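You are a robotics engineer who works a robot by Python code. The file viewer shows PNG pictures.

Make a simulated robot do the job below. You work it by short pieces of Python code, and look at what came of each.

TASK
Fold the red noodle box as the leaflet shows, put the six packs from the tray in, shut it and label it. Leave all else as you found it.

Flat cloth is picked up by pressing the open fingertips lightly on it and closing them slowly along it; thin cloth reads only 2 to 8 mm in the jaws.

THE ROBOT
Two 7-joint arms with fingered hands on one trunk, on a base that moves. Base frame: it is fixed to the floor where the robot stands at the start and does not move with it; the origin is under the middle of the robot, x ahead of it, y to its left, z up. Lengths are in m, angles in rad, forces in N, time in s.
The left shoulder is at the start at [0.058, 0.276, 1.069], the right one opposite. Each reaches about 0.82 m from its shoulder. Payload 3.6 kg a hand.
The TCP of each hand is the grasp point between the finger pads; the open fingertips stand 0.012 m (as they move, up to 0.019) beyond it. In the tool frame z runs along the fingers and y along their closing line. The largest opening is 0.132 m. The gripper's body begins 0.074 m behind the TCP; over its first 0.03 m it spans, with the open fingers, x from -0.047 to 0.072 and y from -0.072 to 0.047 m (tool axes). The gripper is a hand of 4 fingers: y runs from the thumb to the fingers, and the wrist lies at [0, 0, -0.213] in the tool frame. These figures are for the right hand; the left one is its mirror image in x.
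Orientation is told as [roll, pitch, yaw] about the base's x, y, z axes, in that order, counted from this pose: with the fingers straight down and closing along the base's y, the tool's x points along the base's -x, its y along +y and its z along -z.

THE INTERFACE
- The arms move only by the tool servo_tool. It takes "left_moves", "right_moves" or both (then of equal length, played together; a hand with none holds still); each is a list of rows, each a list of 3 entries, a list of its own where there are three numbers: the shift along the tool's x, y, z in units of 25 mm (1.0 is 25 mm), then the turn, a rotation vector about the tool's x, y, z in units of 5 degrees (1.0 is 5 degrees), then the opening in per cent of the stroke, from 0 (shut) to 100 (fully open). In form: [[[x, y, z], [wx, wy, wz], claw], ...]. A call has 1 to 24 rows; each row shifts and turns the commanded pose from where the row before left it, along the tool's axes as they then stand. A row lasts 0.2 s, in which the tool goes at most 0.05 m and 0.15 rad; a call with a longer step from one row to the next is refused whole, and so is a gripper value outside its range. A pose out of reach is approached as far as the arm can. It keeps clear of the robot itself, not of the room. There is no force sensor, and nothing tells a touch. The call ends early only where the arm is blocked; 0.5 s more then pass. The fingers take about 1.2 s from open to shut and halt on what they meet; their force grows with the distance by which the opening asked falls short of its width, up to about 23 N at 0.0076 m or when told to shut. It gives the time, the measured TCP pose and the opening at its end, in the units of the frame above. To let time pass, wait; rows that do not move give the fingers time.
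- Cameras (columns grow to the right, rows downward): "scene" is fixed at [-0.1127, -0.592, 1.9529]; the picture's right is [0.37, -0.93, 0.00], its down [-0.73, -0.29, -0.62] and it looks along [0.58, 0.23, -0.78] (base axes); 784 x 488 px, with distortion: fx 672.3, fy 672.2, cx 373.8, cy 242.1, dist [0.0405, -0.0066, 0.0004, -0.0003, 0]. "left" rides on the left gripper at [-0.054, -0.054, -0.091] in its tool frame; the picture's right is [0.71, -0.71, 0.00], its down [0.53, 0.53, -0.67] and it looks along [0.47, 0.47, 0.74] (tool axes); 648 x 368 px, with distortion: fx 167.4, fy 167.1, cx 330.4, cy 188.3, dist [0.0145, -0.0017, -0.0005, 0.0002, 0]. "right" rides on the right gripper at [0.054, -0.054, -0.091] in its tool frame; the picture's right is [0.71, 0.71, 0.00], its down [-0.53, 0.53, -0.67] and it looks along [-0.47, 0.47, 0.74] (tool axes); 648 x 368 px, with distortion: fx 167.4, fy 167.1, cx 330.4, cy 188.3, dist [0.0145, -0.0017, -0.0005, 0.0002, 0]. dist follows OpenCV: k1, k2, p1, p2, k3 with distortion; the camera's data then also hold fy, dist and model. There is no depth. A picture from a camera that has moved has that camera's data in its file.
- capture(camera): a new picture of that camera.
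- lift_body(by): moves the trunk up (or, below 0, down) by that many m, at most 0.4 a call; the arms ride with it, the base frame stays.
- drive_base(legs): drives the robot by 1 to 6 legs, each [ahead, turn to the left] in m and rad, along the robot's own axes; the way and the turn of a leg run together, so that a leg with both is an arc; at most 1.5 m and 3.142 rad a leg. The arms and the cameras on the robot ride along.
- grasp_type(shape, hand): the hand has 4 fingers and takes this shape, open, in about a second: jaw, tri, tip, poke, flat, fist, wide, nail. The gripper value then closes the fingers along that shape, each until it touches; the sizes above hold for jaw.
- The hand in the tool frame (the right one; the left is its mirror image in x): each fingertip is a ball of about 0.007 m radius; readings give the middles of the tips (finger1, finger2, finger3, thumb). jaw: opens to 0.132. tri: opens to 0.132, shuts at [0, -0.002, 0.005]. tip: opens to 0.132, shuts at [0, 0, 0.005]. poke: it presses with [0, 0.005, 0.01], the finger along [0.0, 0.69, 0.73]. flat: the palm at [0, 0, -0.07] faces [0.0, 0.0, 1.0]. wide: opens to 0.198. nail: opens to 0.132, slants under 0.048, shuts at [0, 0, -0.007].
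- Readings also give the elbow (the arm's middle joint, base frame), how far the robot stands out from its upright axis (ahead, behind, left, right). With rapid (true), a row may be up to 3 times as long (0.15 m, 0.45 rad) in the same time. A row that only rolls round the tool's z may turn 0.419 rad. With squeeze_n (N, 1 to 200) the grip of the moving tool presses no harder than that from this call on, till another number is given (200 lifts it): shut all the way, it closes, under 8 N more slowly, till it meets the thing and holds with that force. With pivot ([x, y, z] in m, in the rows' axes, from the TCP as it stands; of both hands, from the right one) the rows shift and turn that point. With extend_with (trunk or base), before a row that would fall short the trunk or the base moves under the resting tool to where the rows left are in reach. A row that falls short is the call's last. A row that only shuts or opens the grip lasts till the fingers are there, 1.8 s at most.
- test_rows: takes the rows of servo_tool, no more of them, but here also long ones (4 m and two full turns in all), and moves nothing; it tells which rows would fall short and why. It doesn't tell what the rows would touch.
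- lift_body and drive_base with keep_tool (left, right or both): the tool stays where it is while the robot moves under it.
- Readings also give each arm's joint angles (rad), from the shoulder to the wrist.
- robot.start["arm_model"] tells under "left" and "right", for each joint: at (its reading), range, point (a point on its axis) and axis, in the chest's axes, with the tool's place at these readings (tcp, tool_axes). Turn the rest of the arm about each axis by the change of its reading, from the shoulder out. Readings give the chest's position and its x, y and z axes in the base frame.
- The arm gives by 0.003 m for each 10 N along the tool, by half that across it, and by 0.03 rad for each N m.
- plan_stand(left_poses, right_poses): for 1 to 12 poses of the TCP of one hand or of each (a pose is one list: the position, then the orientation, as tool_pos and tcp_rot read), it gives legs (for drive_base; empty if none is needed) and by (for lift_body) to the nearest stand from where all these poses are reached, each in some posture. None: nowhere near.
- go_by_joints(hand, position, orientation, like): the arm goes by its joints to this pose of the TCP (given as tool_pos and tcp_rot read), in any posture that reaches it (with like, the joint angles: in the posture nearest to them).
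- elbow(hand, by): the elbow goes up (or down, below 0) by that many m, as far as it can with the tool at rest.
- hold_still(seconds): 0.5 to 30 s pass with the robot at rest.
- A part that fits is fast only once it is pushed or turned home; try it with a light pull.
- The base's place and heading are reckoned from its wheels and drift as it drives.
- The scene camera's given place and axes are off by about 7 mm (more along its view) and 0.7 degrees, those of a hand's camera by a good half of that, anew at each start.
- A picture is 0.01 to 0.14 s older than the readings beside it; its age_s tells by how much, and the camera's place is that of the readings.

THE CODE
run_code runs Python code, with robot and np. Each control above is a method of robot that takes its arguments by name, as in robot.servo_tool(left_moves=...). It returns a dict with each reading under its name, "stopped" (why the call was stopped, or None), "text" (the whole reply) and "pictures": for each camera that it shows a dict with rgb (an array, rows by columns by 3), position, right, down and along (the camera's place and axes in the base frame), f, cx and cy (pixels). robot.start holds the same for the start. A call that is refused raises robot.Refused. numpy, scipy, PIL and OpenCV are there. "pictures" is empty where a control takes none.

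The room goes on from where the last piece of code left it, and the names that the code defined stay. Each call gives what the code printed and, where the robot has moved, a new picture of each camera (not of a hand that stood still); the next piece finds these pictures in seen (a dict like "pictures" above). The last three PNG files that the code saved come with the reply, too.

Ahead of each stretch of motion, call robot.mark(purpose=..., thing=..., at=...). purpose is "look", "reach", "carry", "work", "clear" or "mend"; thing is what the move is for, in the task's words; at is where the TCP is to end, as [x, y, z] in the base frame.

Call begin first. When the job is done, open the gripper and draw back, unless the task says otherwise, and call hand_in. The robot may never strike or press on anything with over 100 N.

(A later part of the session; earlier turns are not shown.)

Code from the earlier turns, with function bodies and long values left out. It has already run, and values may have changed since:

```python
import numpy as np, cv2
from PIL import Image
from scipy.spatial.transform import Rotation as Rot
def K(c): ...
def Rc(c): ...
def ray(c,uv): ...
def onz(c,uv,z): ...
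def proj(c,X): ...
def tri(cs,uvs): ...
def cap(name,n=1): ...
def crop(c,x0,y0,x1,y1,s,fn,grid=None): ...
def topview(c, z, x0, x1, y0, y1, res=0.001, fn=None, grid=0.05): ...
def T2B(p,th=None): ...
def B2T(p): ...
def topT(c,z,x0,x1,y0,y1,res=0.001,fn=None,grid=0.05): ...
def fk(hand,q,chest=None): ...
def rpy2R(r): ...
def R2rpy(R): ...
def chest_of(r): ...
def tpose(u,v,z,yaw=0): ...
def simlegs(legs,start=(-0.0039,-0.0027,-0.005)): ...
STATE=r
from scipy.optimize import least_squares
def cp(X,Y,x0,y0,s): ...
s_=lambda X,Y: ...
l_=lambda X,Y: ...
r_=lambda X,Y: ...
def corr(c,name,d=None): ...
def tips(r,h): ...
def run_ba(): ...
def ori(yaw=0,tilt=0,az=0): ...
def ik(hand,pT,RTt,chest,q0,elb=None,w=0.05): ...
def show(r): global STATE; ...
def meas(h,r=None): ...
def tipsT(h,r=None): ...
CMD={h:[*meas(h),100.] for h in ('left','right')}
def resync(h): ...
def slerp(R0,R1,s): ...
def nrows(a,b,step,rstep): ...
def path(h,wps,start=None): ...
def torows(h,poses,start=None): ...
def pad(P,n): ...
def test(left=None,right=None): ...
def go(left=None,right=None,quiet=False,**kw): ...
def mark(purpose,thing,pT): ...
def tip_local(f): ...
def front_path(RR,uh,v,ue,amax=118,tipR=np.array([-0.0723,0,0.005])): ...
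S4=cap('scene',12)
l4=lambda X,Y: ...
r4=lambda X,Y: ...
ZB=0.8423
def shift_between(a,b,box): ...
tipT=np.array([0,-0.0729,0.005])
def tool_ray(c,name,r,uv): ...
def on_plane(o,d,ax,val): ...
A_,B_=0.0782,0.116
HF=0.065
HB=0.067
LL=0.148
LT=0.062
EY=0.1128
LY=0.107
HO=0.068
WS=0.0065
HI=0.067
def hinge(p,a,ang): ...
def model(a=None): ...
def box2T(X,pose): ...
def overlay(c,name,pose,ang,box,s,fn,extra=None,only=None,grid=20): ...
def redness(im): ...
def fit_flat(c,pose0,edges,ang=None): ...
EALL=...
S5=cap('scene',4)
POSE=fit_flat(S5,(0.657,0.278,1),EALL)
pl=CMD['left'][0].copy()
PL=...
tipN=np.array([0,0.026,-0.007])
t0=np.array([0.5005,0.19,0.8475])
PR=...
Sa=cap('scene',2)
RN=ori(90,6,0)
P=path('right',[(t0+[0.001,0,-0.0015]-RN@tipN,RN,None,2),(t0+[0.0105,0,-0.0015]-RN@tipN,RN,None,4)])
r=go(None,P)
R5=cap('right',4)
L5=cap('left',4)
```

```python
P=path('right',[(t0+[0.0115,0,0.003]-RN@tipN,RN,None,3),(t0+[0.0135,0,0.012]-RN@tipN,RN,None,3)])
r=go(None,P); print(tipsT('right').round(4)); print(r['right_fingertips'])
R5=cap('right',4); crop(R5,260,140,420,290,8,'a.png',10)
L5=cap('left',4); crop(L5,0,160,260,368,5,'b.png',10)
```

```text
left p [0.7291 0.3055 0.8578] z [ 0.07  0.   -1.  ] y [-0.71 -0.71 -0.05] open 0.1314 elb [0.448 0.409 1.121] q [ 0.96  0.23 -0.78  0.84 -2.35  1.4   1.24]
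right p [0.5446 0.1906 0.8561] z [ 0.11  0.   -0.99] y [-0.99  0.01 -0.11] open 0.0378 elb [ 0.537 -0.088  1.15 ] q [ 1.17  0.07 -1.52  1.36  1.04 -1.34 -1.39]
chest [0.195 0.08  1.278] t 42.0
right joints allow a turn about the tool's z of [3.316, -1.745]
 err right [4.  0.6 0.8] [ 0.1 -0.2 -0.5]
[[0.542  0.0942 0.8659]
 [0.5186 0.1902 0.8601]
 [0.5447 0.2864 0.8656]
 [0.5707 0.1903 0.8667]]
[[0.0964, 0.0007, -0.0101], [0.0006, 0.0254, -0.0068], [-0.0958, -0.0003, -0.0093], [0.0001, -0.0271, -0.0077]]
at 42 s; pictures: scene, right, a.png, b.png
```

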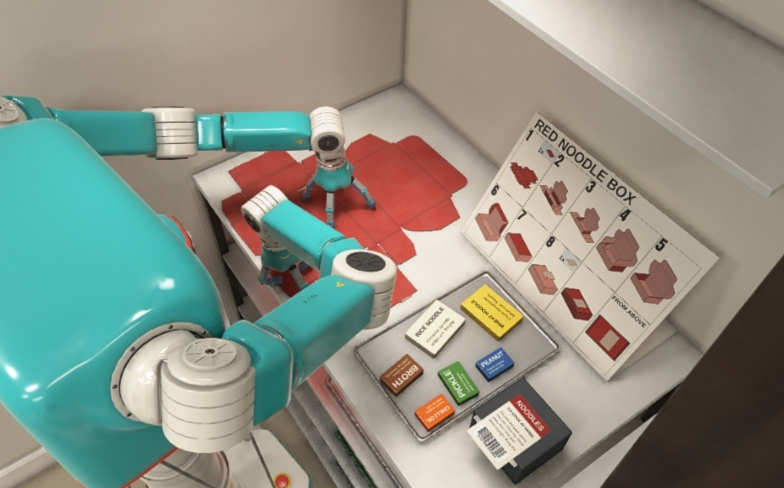

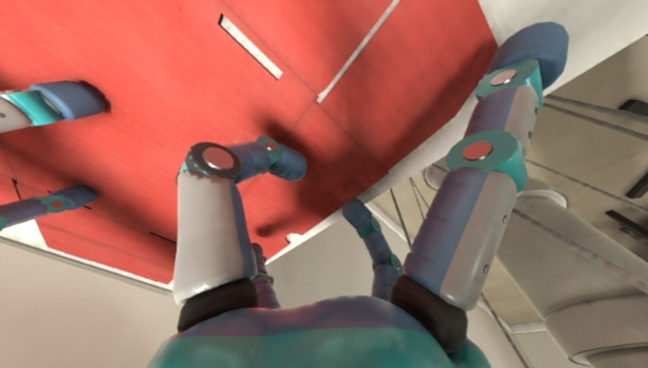

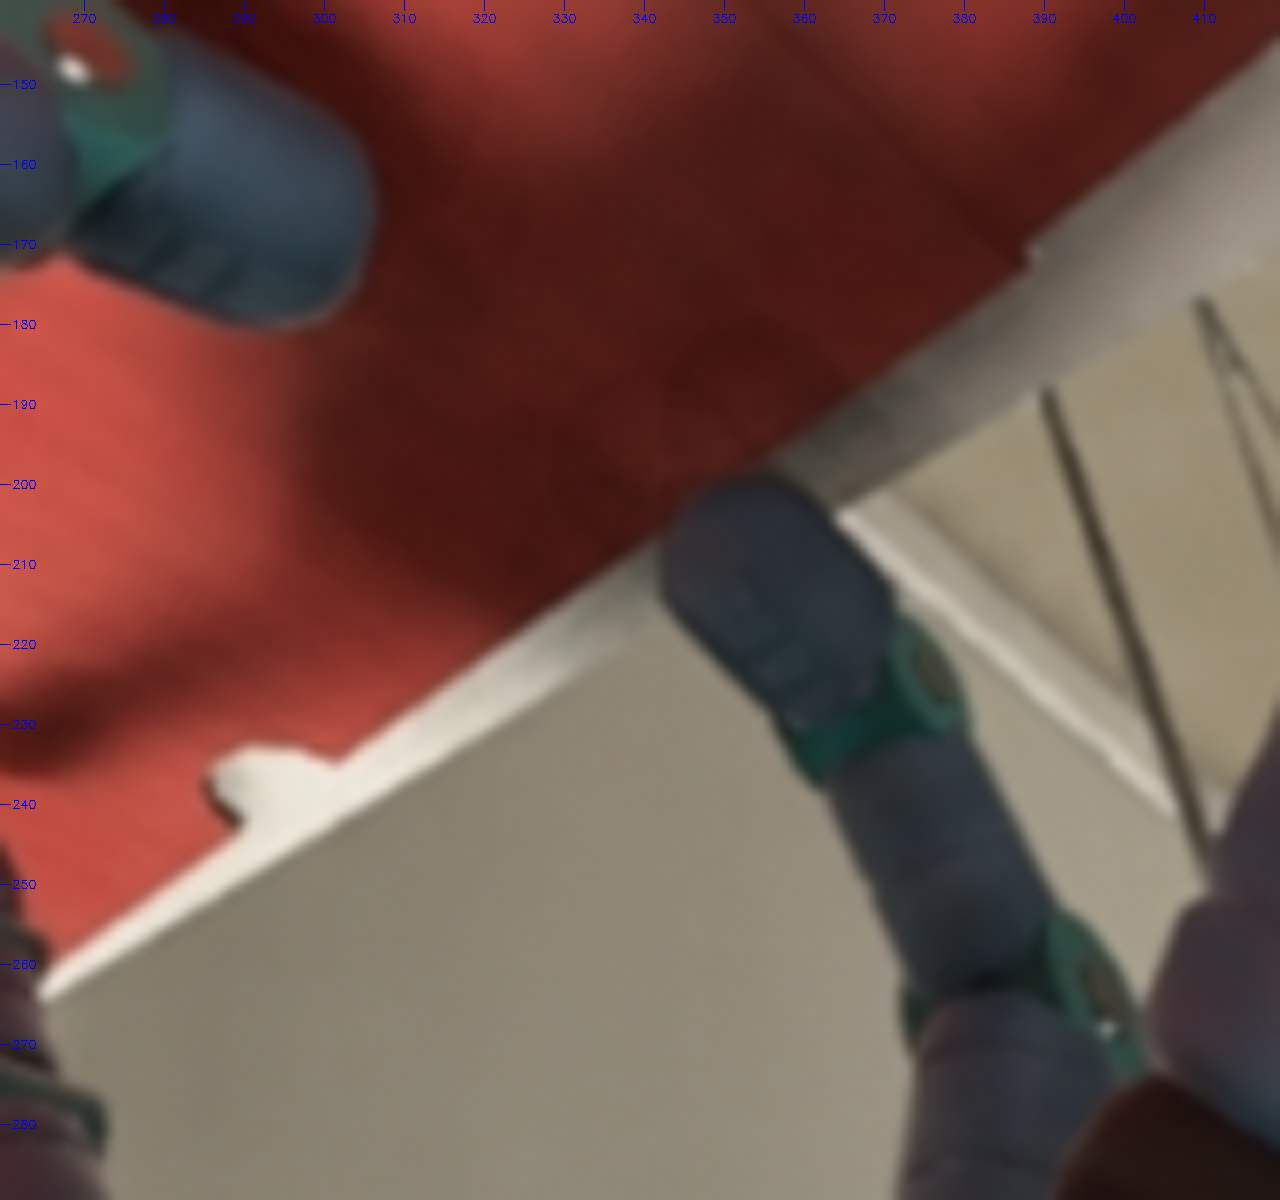

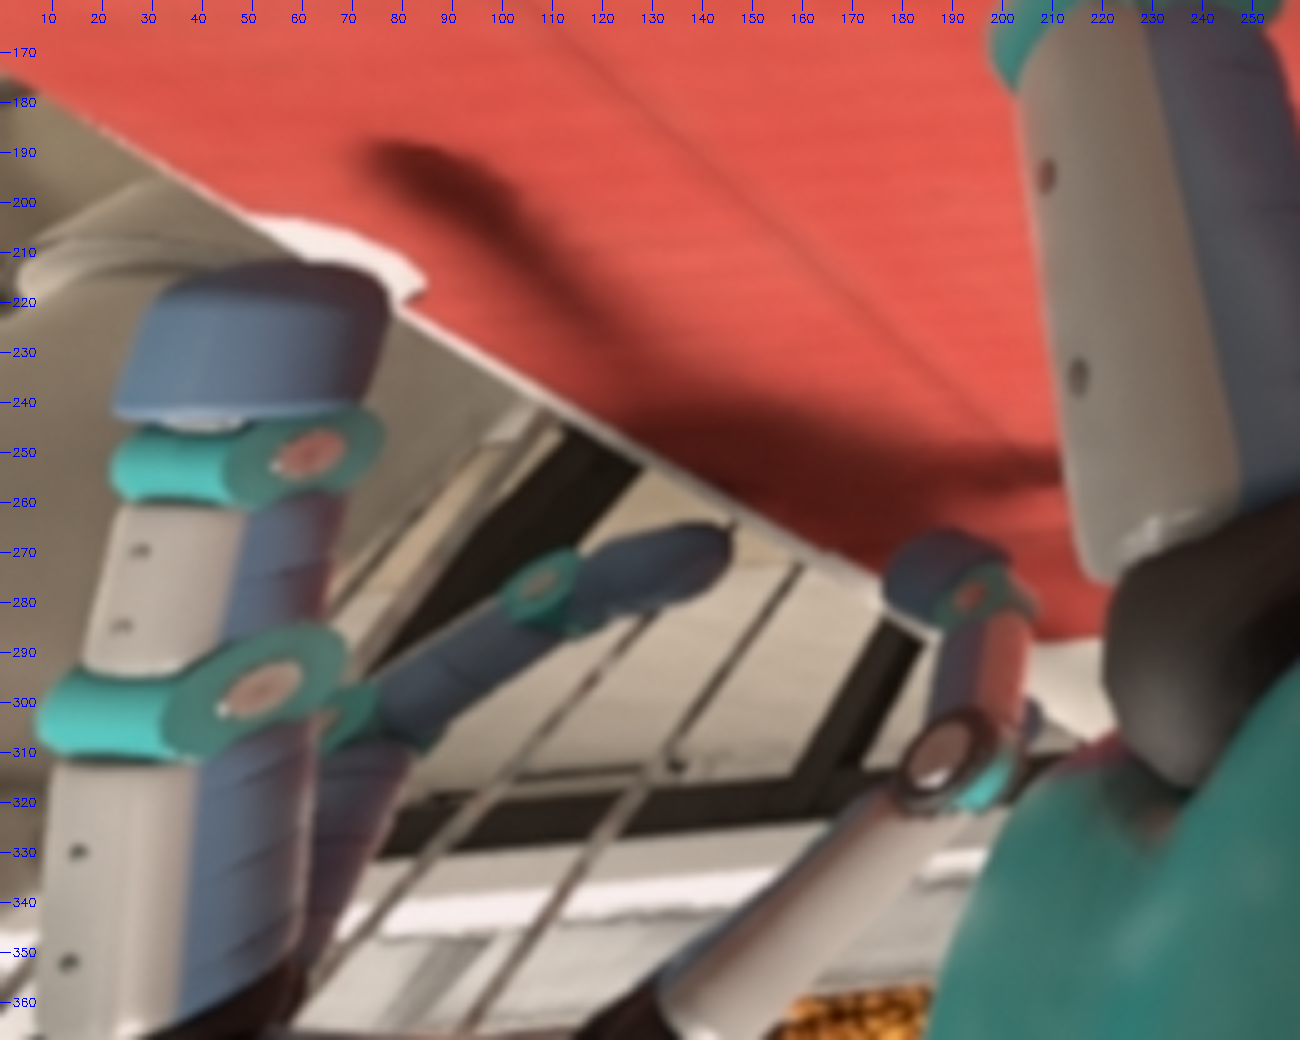

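```python
CMD['right'][0]=CMD['right'][0]+[0.0025,0,-0.0005]; CMD['left'][0]=CMD['left'][0]+[0,-0.0015,0]
def pose_for(tip,R,local=tipT): return np.array(tip,float)-R@local
RL=ori(160,3.5,250); RR=ori(55,3,145)
tL=np.array([0.731,0.486,0.8462]); tR=np.array([0.745,0.075,0.8458])
print((np.array([[-0.0724,0,0.005],[0,0.0727,0.005],[0.073,0,0.005],[0,-0.073,0.005]])@RL.T+pose_for(tL,RL)).round(3))
PL=path('left',[(CMD['left'][0]+[0,0.005,0.018],None,None,2),(pose_for(tL+[0,0,0.016],RL),RL,None,8),(pose_for(tL,RL),None,None,3)])
PR=path('right',[(CMD['right'][0]+[0.02,-0.01,0.018],None,45,2),(pose_for(tR+[0,0,0.018],RR),RR,100,8),(pose_for(tR,RR),None,None,3)])
test(PL,PR)
q,err,pts=ik('left',PL[-1][0],RL,chest_of(STATE),np.array(STATE['left_joint angles'])); print(q.round(2),err,pts[3],pts[5])
```

```text
[[0.638 0.442 0.851]
 [0.681 0.349 0.855]
 [0.775 0.393 0.851]
 [0.731 0.486 0.846]]
left 13 every row is in reach
left 
right 13 every row is in reach
right 
[ 0.88  0.41 -0.63  0.84 -2.27  1.48  1.43] 1.9611863613750055e-05 [0.42805987 0.46903718 1.11731488] [0.71066124 0.4301738  1.06809076]
at 42 s; pictures: scene
```

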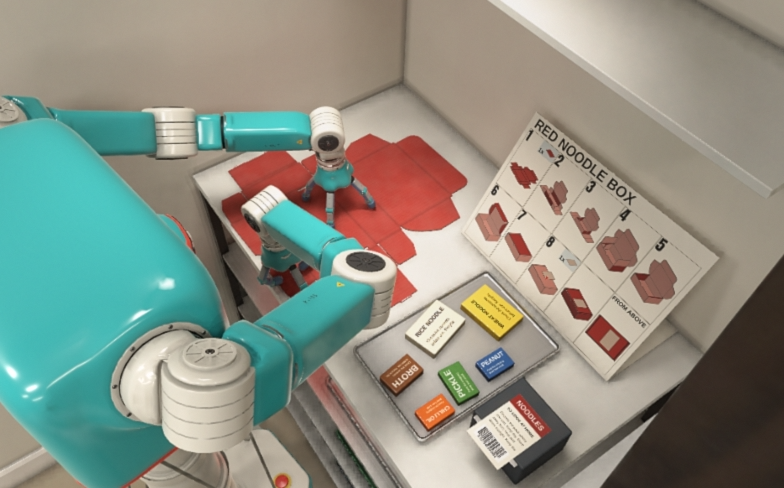

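```python
mark('reach','red noodle box',PL[-1][0])
r=go(PL,PR); print(tipsT('left').round(4)); print(tipsT('right').round(4)); print(r['stands out'])
```

```text
left p [0.7053 0.4185 0.8545] z [-0.03 -0.05 -1.  ] y [-0.34 -0.94  0.05] open 0.1309 elb [0.428 0.467 1.116] q [ 0.87  0.4  -0.62  0.86 -2.29  1.49  1.44]
right p [0.685  0.1152 0.8561] z [-0.04  0.03 -1.  ] y [-0.82  0.58  0.05] open 0.1318 elb [ 0.55  -0.131  1.155] q [ 1.13  0.21 -1.29  0.97  1.25 -1.3  -1.41]
chest [0.195 0.081 1.277] t 45.6
left joints allow a turn about the tool's z of [4.538, -1.745]
right joints allow a turn about the tool's z of [4.712, -1.571]
 err left [-0.9  0.6 -1.1] [0.5 0.4 0.1]
 err right [-0.6 -1.4  1.5] [ 0.2 -0.2 -0.2]
[[0.6365 0.4431 0.8502]
 [0.6801 0.3498 0.8532]
 [0.7733 0.393  0.8484]
 [0.7301 0.486  0.8452]]
[[0.6292 0.0364 0.8657]
 [0.6254 0.1574 0.8553]
 [0.7408 0.193  0.8659]
 [0.7442 0.0731 0.8476]]
[0.632, 0.254, 0.425, 0.35]
at 46 s; pictures: scene, right, left
```

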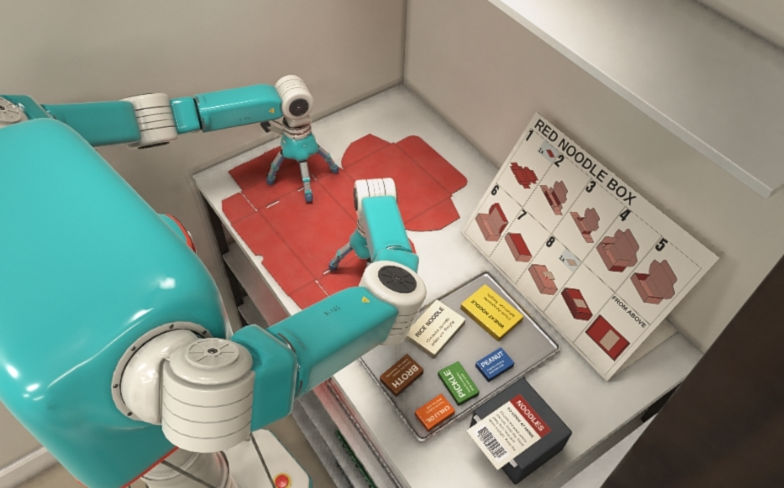

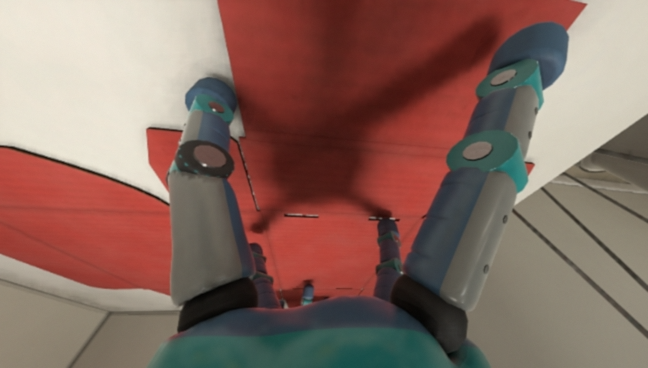

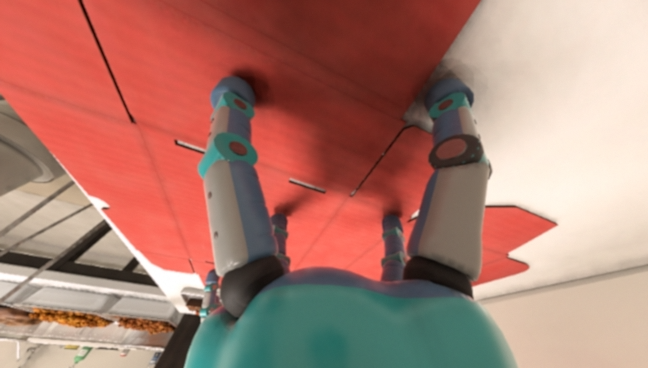

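```python
PL=path('left',[(CMD['left'][0]+[-0.042,-0.006,0.0008],None,None,6)])
PR=path('right',[(CMD['right'][0]+[-0.056,-0.004,0.0008],None,None,6)])
mark('carry','red noodle box',PL[-1][0])
r=go(PL,PR); print(tipsT('left').round(4)); print(tipsT('right').round(4))
S5=cap('scene',4); POSE=fit_flat(S5,(0.613,0.274,0),[e for e in EALL if e[0] not in('f','efL','efR')])
overlay(S5,'scene',POSE,{},(190,120,480,350),5,'b.png')
```

```text
left p [0.6644 0.412  0.8561] z [-0.02 -0.05 -1.  ] y [-0.34 -0.94  0.05] open 0.1317 elb [0.389 0.499 1.092] q [ 0.73  0.49 -0.62  1.17 -2.29  1.57  1.57]
right p [0.6284 0.1118 0.8567] z [-0.03  0.03 -1.  ] y [-0.82  0.58  0.05] open 0.1315 elb [ 0.548 -0.164  1.144] q [ 1.07  0.3  -1.32  1.29  1.17 -1.34 -1.18]
chest [0.195 0.081 1.277] t 47.3
left joints allow a turn about the tool's z of [4.712, -1.745]
right joints allow a turn about the tool's z of [4.712, -1.745]
 err left [ 0.2  0.1 -0.3] [ 0.4  0.2 -0. ]
 err right [-1.2 -0.8  1.3] [ 0.  -0.5 -0.3]
[[0.5956 0.4366 0.8516]
 [0.6392 0.3433 0.8548]
 [0.7324 0.3864 0.8502]
 [0.6893 0.4794 0.8468]]
[[0.5725 0.0332 0.8663]
 [0.5689 0.1542 0.8555]
 [0.6843 0.1895 0.8665]
 [0.6876 0.0696 0.8486]]
fit [0.6142 0.2778 0.7233] n 56 bias -0.0001 rms 0.0004
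at 47 s; pictures: scene, right, left, b.png
```

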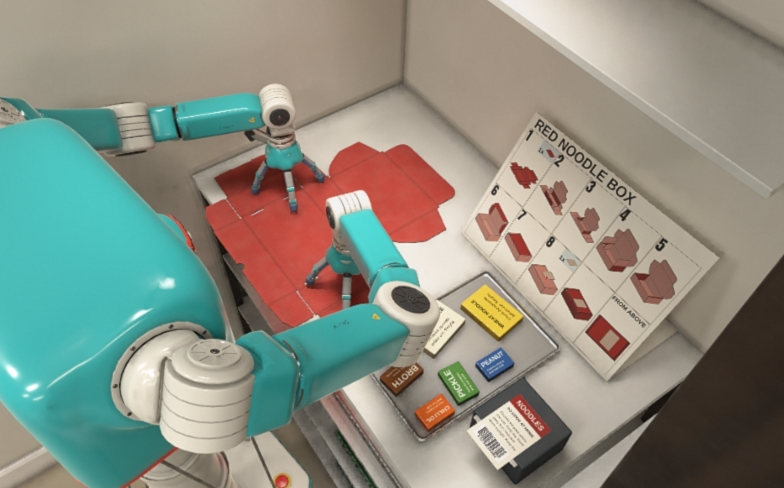

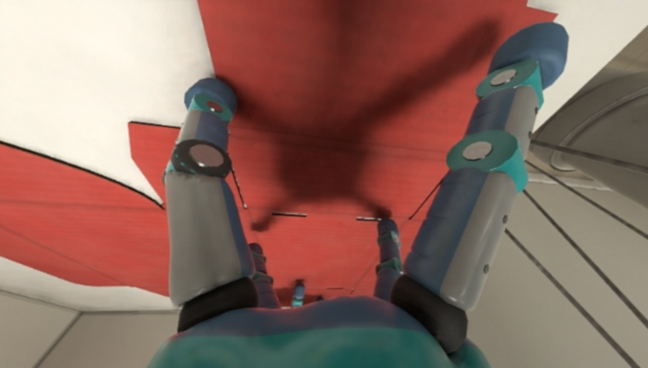

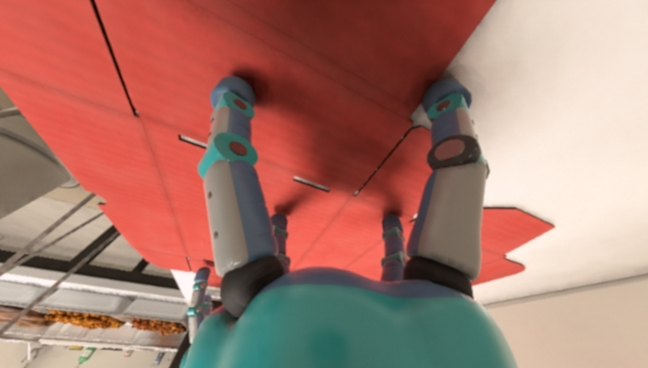

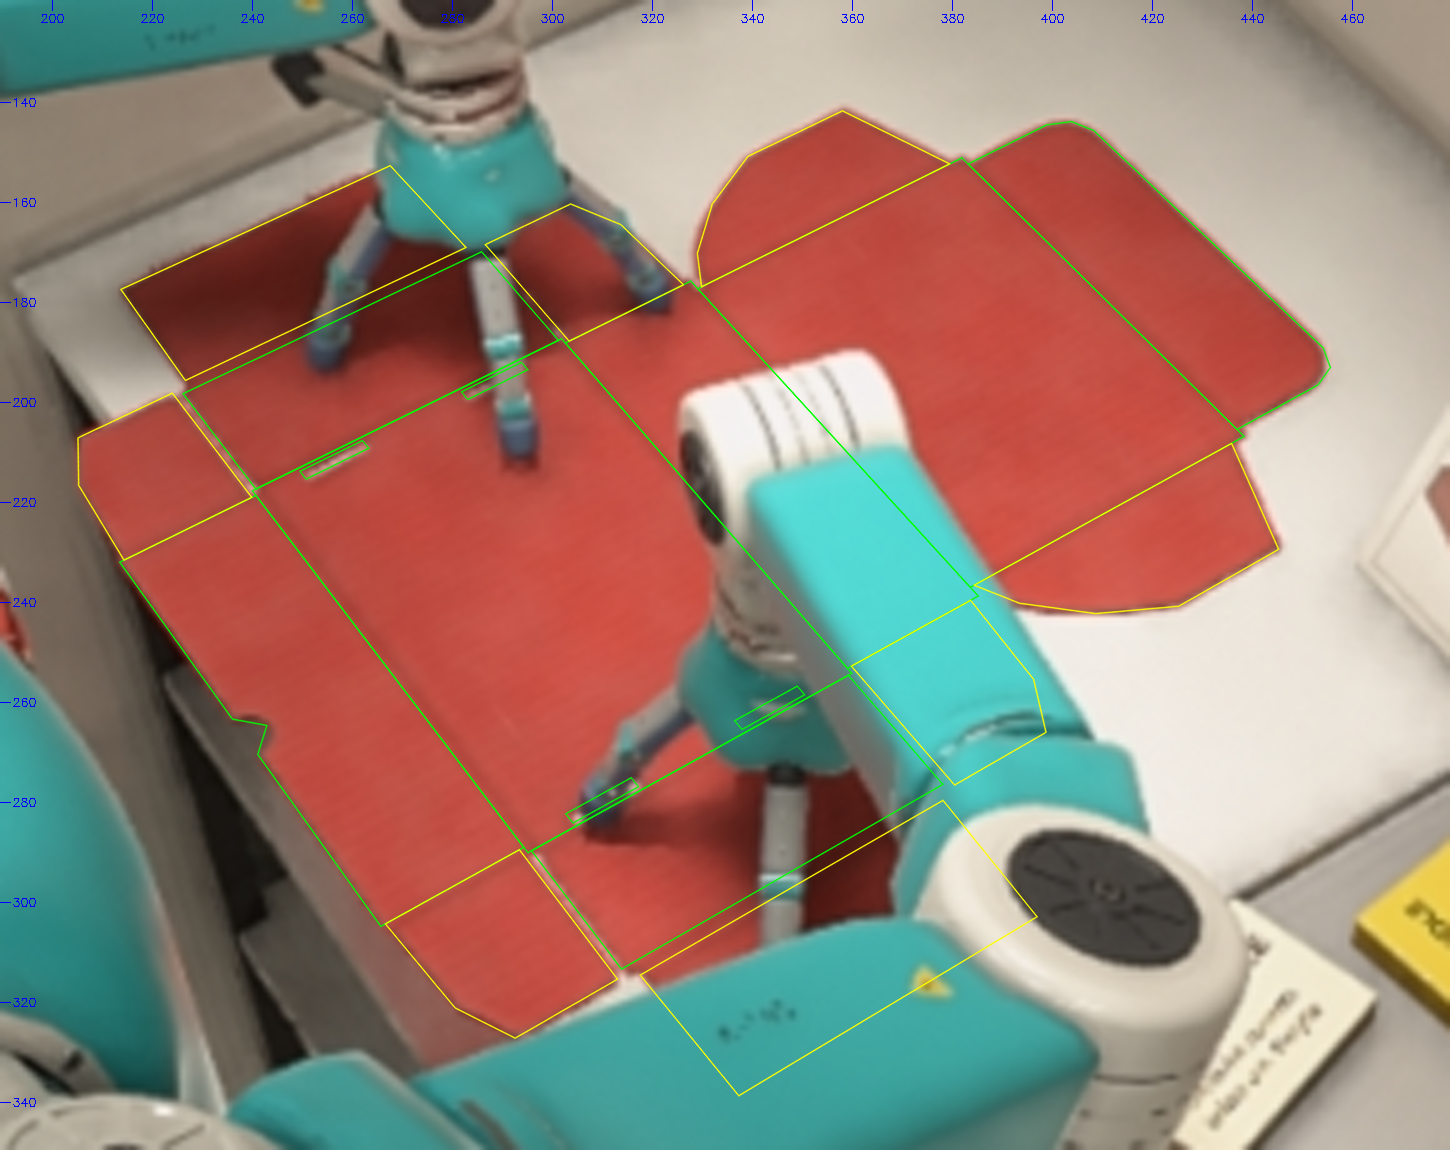

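```python
OPEN4=np.array([[-0.0724,0,0.005],[0,0.0727,0.005],[0.073,0,0.005],[0,-0.073,0.005]])
def low2(R,T=OPEN4): t=T@R.T; return t[np.argsort(t[:,2])[:2]].mean(0)
RL=ori(135,5,0); pL=np.array([0.622,0.29,0.8487])-low2(RL)
PL=path('left',[(CMD['left'][0]+[0.004,-0.01,0.018],None,None,2),(pL+[0,0,0.016],RL,None,6),(pL-[0,0,0.003],None,None,4)])
RR=ori(90,8,0); v=0.19
uh=box2T([-A_,v-POSE[1],0],POSE)[0]; ue=uh-HF; print(uh,ue)
PR=path('right',[(CMD['right'][0]+[0.0,0,0.025],None,None,2),(pose_for([ue+0.01,v-0.01,0.885],RR),RR,None,7),(pose_for([ue-0.016,v,0.862],RR),RR,None,2),(pose_for([ue-0.016,v,0.825],RR),RR,None,2),(pose_for([ue+0.003,v,0.82],RR),RR,None,2)])
def arc_front(a,rr=None):
    a=np.radians(a); rr=0.057-0.009*min(1,a/0.9)
    return np.array([uh-rr*np.cos(a)-0.009*np.sin(a),v,ZB+rr*np.sin(a)-0.009*np.cos(a)])
PF=[(pose_for(arc_front(a),RR),RR,100.) for a in np.linspace(-4,115,13)]
test(PL,PR+PF)
```

```text
0.5371304457099728 0.4721304457099728
left 12 every row is in reach
left 
right 28 every row is in reach
right
at 47 s; pictures: scene
```

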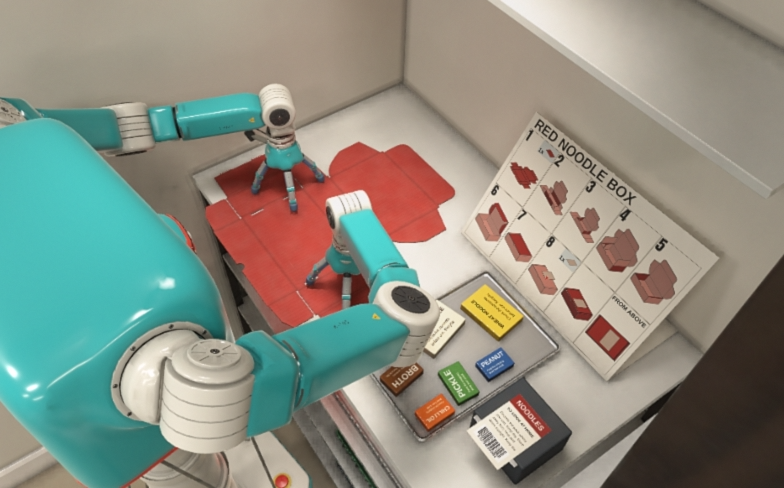

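```python
mark('reach','front wall of the red noodle box',PR[-1][0])
r=go(PL,PR); print(tipsT('left').round(4))
mark('work','front wall of the red noodle box',PF[-1][0])
r=go(None,PF); print(tipsT('right').round(4),r['right_fingertips'])
S5=cap('scene',2); L5=cap('left',2)
overlay(S5,'scene',POSE,{'f':115},(190,120,480,350),5,'a.png')
overlay(L5,'left',POSE,{'f':115},(0,0,648,368),2,'b.png')
```

```text
left p [0.6742 0.2912 0.8572] z [ 0.07  0.   -1.  ] y [-0.7  -0.71 -0.05] open 0.1314 elb [0.411 0.448 1.086] q [ 0.81  0.32 -0.82  1.23 -2.39  1.52  1.43]
right p [0.4004 0.1907 0.8157] z [ 0.14  0.   -0.99] y [-0.99  0.01 -0.14] open 0.1316 elb [ 0.495 -0.057  1.111] q [ 1.05 -0.09 -1.72  1.54  0.85 -1.41 -0.99]
chest [0.194 0.08  1.279] t 50.7
left joints allow a turn about the tool's z of [4.712, -1.745]
right joints allow a turn about the tool's z of [1.745, -0.873]
 err left [1.6 1.1 2. ] [0.1 0.8 0. ]
 err right [-1.8  0.7  0.9] [ 0.1 -0.1 -0.4]
[[0.623  0.3427 0.8485]
 [0.623  0.2397 0.848 ]
 [0.7256 0.2395 0.8554]
 [0.7248 0.3427 0.8556]]
left p [0.6732 0.2891 0.8569] z [ 0.08 -0.   -1.  ] y [-0.7  -0.71 -0.05] open 0.1322 elb [0.414 0.445 1.086] q [ 0.81  0.32 -0.81  1.23 -2.4   1.52  1.43]
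right p [0.4747 0.1904 0.8848] z [ 0.14  0.   -0.99] y [-0.99  0.01 -0.14] open 0.1303 elb [ 0.535 -0.077  1.157] q [ 1.19  0.04 -1.55  1.61  1.   -1.46 -1.13]
chest [0.194 0.08  1.279] t 53.8
right joints allow a turn about the tool's z of [2.793, -1.92]
 err right [-1.7  0.4  0.4] [ 0.2 -0.1 -0.4]
[[0.4719 0.0939 0.8943]
 [0.4032 0.1911 0.87  ]
 [0.4744 0.2861 0.8944]
 [0.5462 0.19   0.8897]] [[0.0964, 0.0007, -0.0101], [-0.0002, 0.0729, 0.0046], [-0.0958, -0.0003, -0.0093], [-0.0002, -0.0715, 0.0052]]
at 54 s; pictures: scene, right, left, a.png, b.png
```

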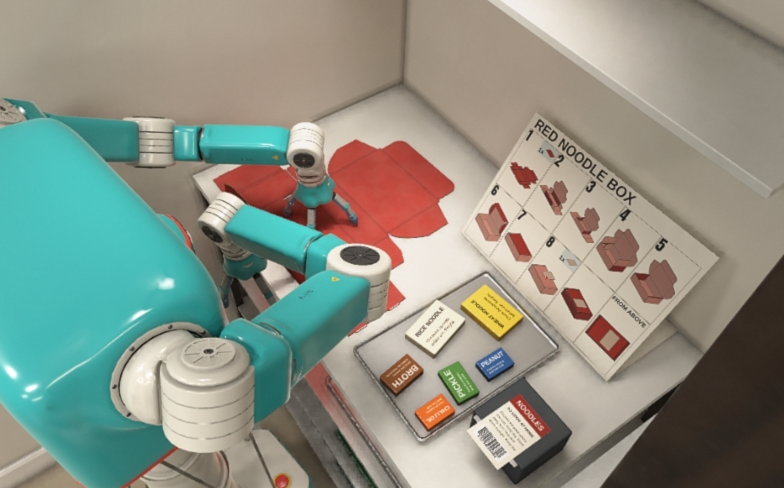

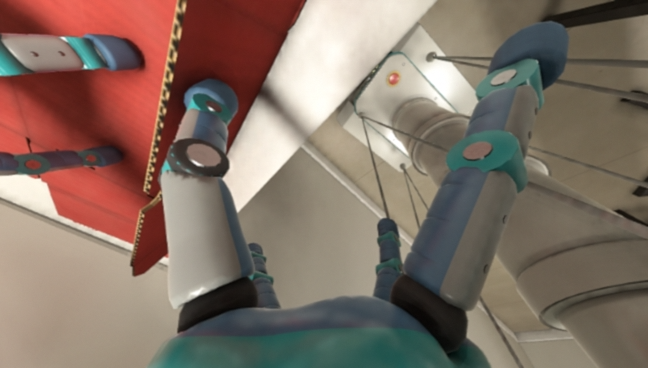

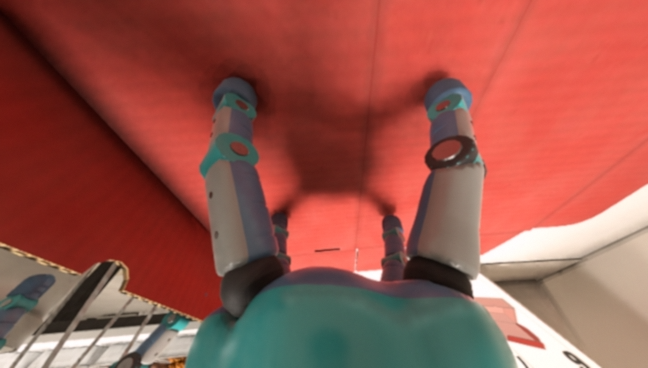

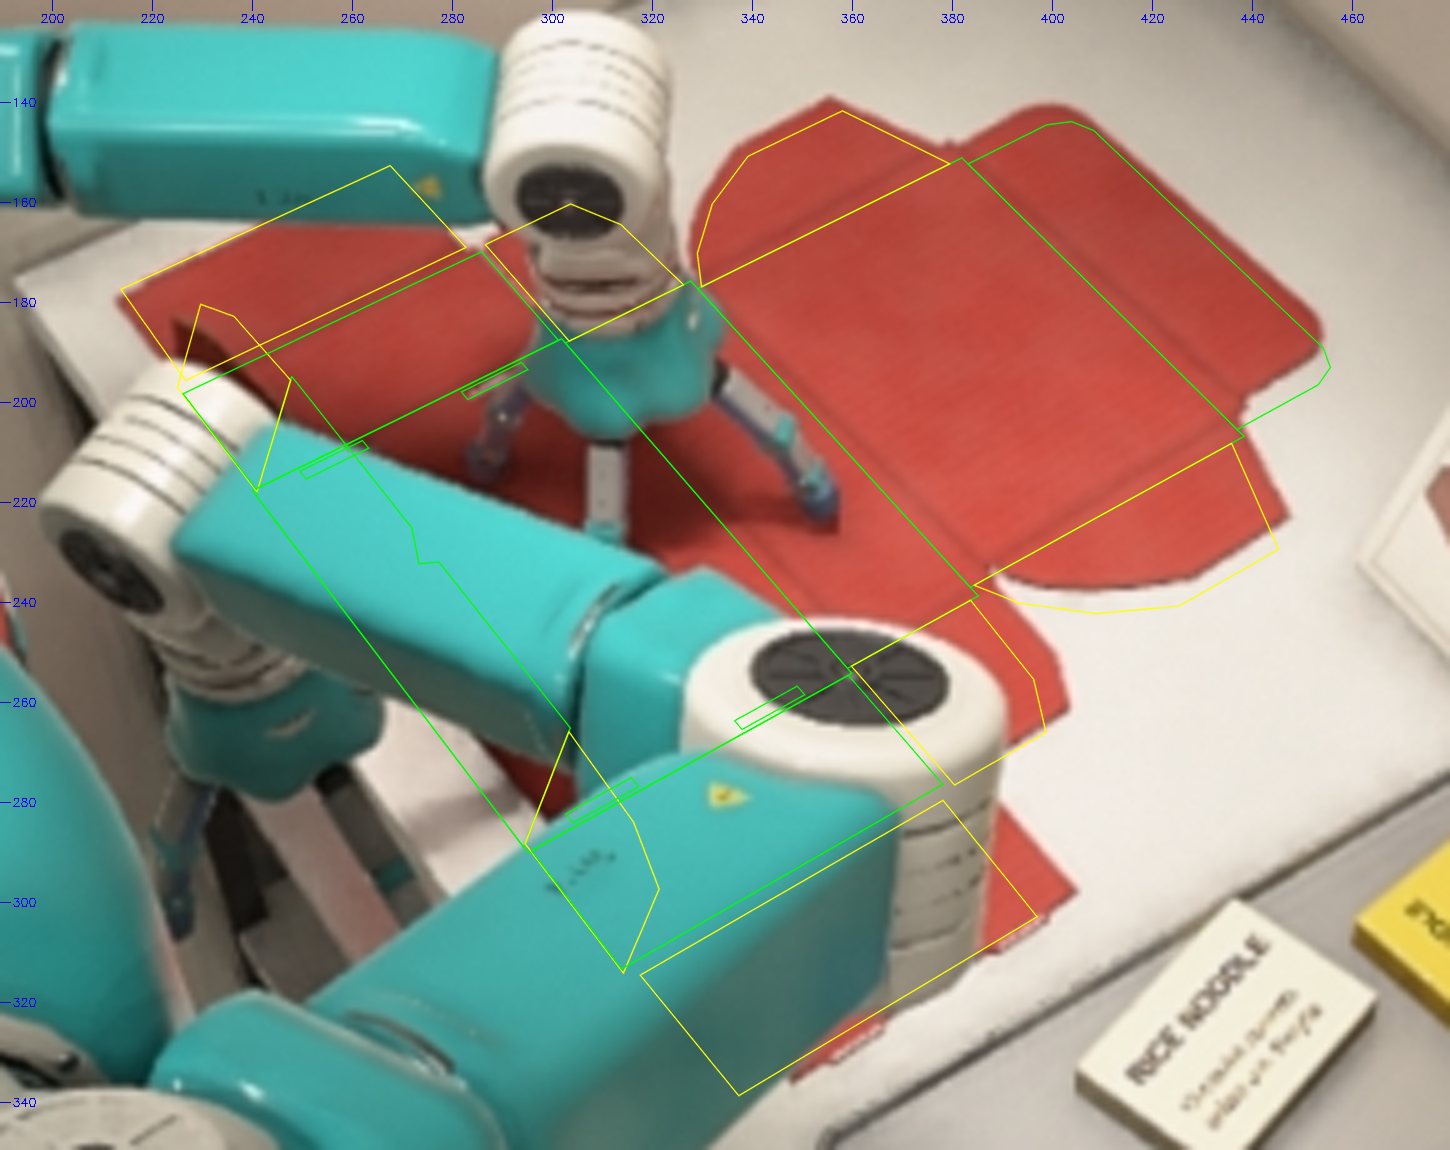

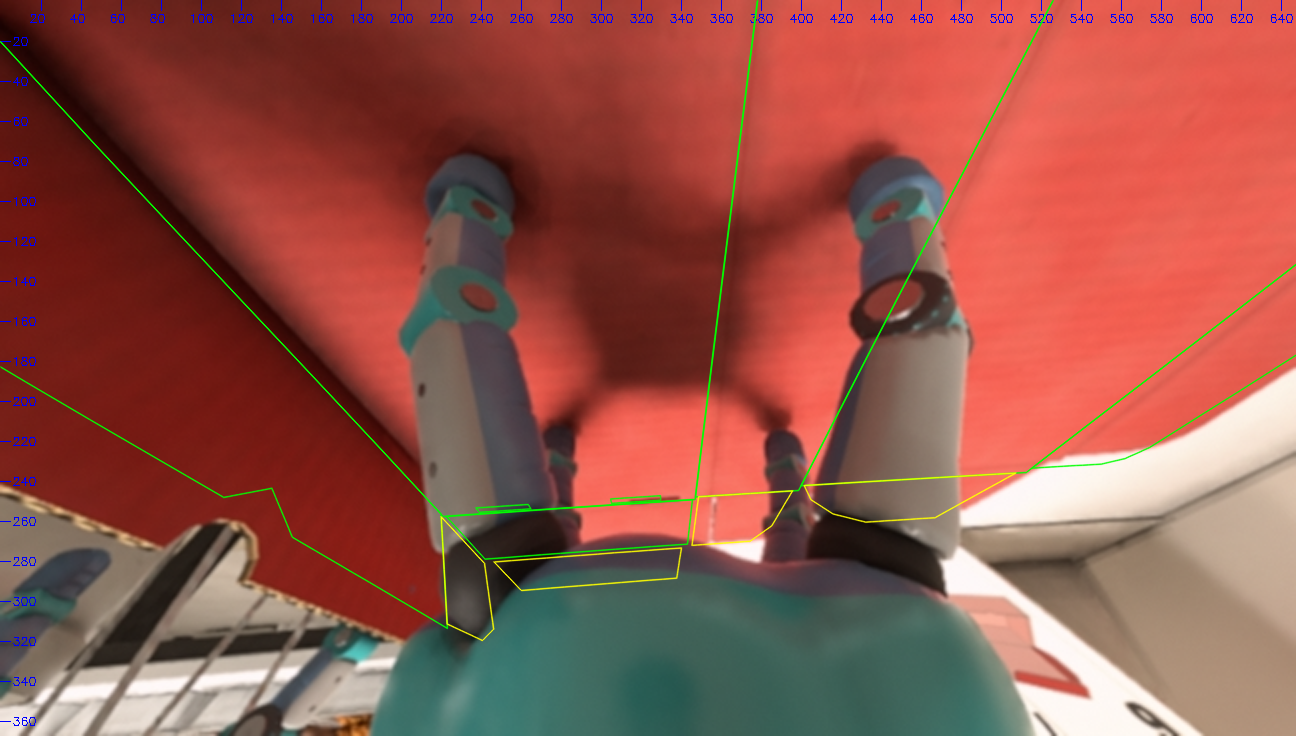

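```python
EBACK=[e for e in EALL if e[0] not in('f','efL','efR')]
S5=cap('scene',4); POSE=fit_flat(S5,(0.619,0.277,3.3),EBACK)
def fit(obs,pose,ang,freeP=(),freeA=(),verbose=True):
    """obs: (cam,name,panel,vertex index or ('e',edge index),uv)"""
    pose=np.array(pose,float); ang=dict(ang)
    def unpack(x):
        p=pose.copy(); a=dict(ang)
        for i,k in enumerate(freeP): p[k]=x[i]
        for i,k in enumerate(freeA): a[k]=x[len(freeP)+i]
        return p,a
    pre=[]
    for c,name,pn,vi,uv in obs:
        cc=corr(c,name); pre.append((B2T(cc['position']),B2T(ray(cc,[uv])[0]),cc['f']))
    def res(x):
        p,a=unpack(x); M=model(a); o=[]
        for (c,name,pn,vi,uv),(O,d,f) in zip(obs,pre):
            if isinstance(vi,tuple):
                i=vi[1]; P0,P1=box2T([M[pn][i],M[pn][(i+1)%len(M[pn])]],p); n=np.cross(P0-O,P1-O); n/=np.linalg.norm(n); o.append([n@d*f])
            else:
                X=box2T(M[pn][vi],p)-O; o.append(np.cross(X/np.linalg.norm(X),d)*f)
        return np.concatenate(o)
    x0=[pose[k] for k in freeP]+[ang.get(k,0.) for k in freeA]
    s=least_squares(res,x0,x_scale=[0.001 if k in(0,1,4) else 1 for k in freeP]+[1]*len(freeA)); p,a=unpack(s.x)
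    if verbose: print('pose',p.round(4),{k:round(float(a[k]),1) for k in freeA},'res',np.abs(s.fun).max().round(1))
    return p,a
R5=cap('right',2)
_,ANG=fit([(L5,'left','f',('e',4),(20,252)),(L5,'left','f',('e',1),(160,306)),(R5,'right','f',('e',1),(178,30)),(R5,'right','f',('e',1),(156,150))],POSE,{'f':105},(),('f',))
overlay(R5,'right',POSE,ANG,(0,0,400,368),3,'a.png')
```

```text
fit [0.622  0.2764 3.4175] n 66 bias -0.0002 rms 0.001
pose [0.622  0.2764 3.4175] {'f': 97.5} res 3.6
at 54 s; pictures: a.png
```

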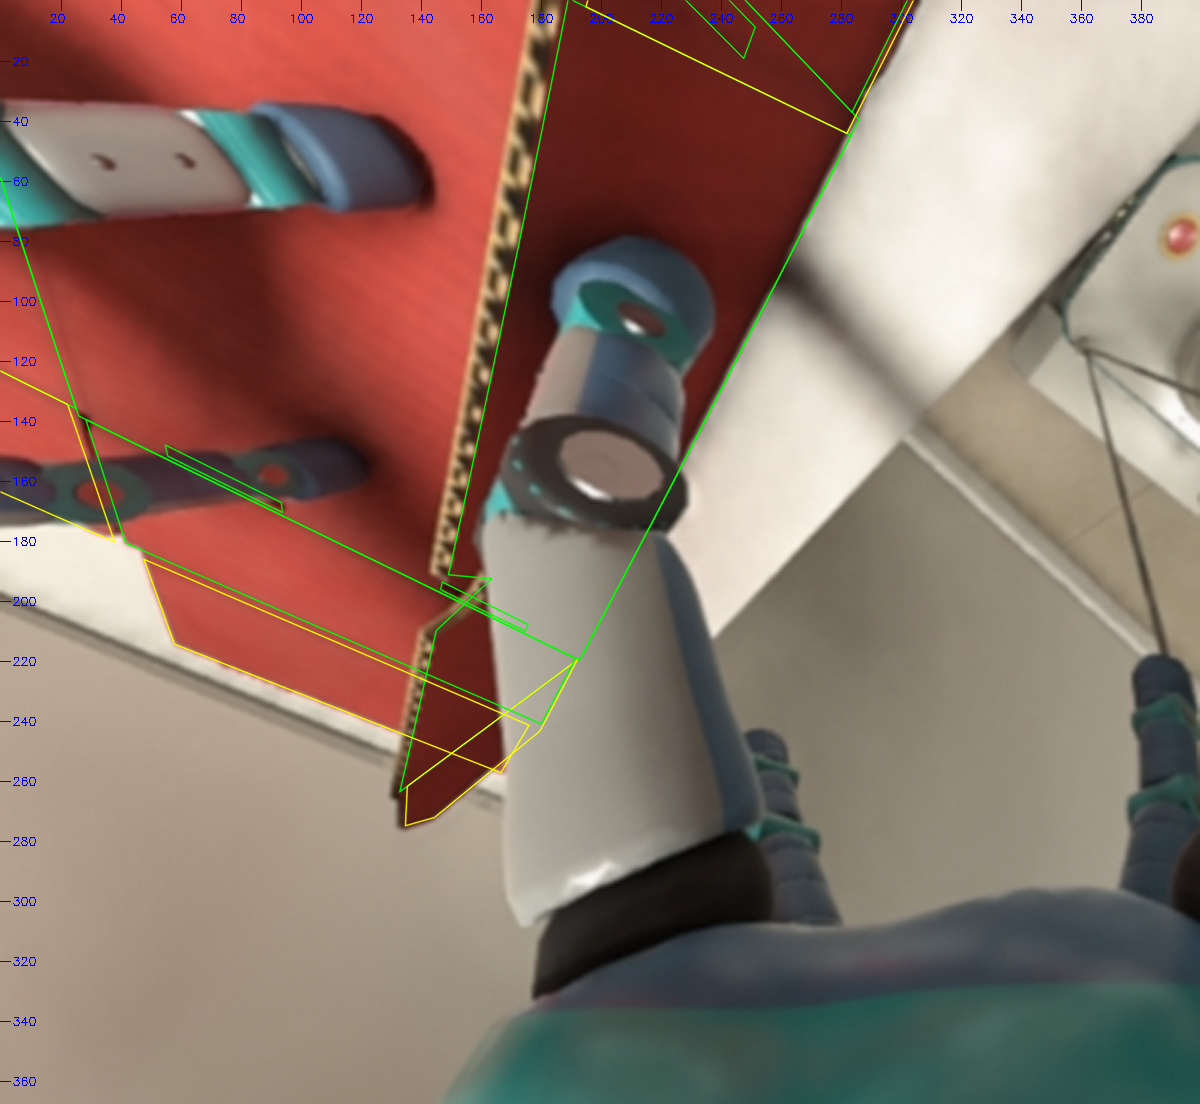

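```python
uh=box2T([-A_,v-POSE[1],0],POSE)[0]; print(uh)
PL=path('left',[(CMD['left'][0]-[0,0,0.003],None,None,1)])
PF=[(CMD['right'][0],RR,100.)]+[(pose_for(arc_front(a)+[0.0015,0,0],RR),RR,100.) for a in (104,111,118,125,125)]
mark('work','front wall of the red noodle box',PF[-1][0])
r=go(PL,PF); print(tipsT('right').round(4),r['right_fingertips'])
L5=cap('left',2); S5=cap('scene',2); POSE=fit_flat(S5,POSE,EBACK)
overlay(L5,'left',POSE,{'f':122},(0,0,400,368),3,'a.png')
mark('clear','front wall of the red noodle box',CMD['right'][0]+[-0.04,0,0.012])
r=go(None,path('right',[(CMD['right'][0]+[-0.04,0,0.012],None,None,4)]))
L6=cap('left',2)
overlay(L6,'left',POSE,{'f':95},(0,0,400,368),3,'b.png')
```

```text
0.5491247963204404
left p [0.674  0.2901 0.856 ] z [ 0.07 -0.   -1.  ] y [-0.7  -0.71 -0.05] open 0.1321 elb [0.415 0.443 1.089] q [ 0.81  0.32 -0.81  1.21 -2.39  1.52  1.42]
right p [0.4931 0.1917 0.8828] z [ 0.14  0.   -0.99] y [-0.99  0.   -0.14] open 0.1304 elb [ 0.533 -0.08   1.159] q [ 1.2   0.06 -1.54  1.56  1.01 -1.44 -1.19]
chest [0.194 0.08  1.279] t 55.5
left joints allow a turn about the tool's z of [4.712, -1.745]
right joints allow a turn about the tool's z of [2.967, -1.92]
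 err left [ 1.3 -0.   3.8] [-0.   1.   0.1]
 err right [-4.8  1.7  1.2] [ 0.2  0.  -0.2]
[[0.4907 0.0952 0.8923]
 [0.4216 0.1922 0.8681]
 [0.4924 0.2874 0.8924]
 [0.5643 0.191  0.8876]] [[0.0964, 0.0007, -0.0101], [-0.0002, 0.0729, 0.0046], [-0.0958, -0.0003, -0.0093], [0.0004, -0.0712, 0.0051]]
fit [0.6223 0.2762 3.8687] n 62 bias -0.0001 rms 0.0006
left p [0.674  0.2902 0.8559] z [ 0.07  0.   -1.  ] y [-0.7  -0.71 -0.05] open 0.1322 elb [0.415 0.443 1.089] q [ 0.81  0.32 -0.81  1.21 -2.39  1.52  1.42]
right p [0.456  0.189  0.8966] z [ 0.14 -0.   -0.99] y [-0.99  0.01 -0.14] open 0.1316 elb [ 0.534 -0.074  1.16 ] q [ 1.2   0.04 -1.54  1.67  1.   -1.51 -1.07]
chest [0.194 0.08  1.279] t 57.0
right joints allow a turn about the tool's z of [2.618, -2.094]
 err right [-1.9 -1.   3. ] [ 0.1 -0.2 -0.4]
at 57 s; pictures: scene, right, a.png, b.png
```

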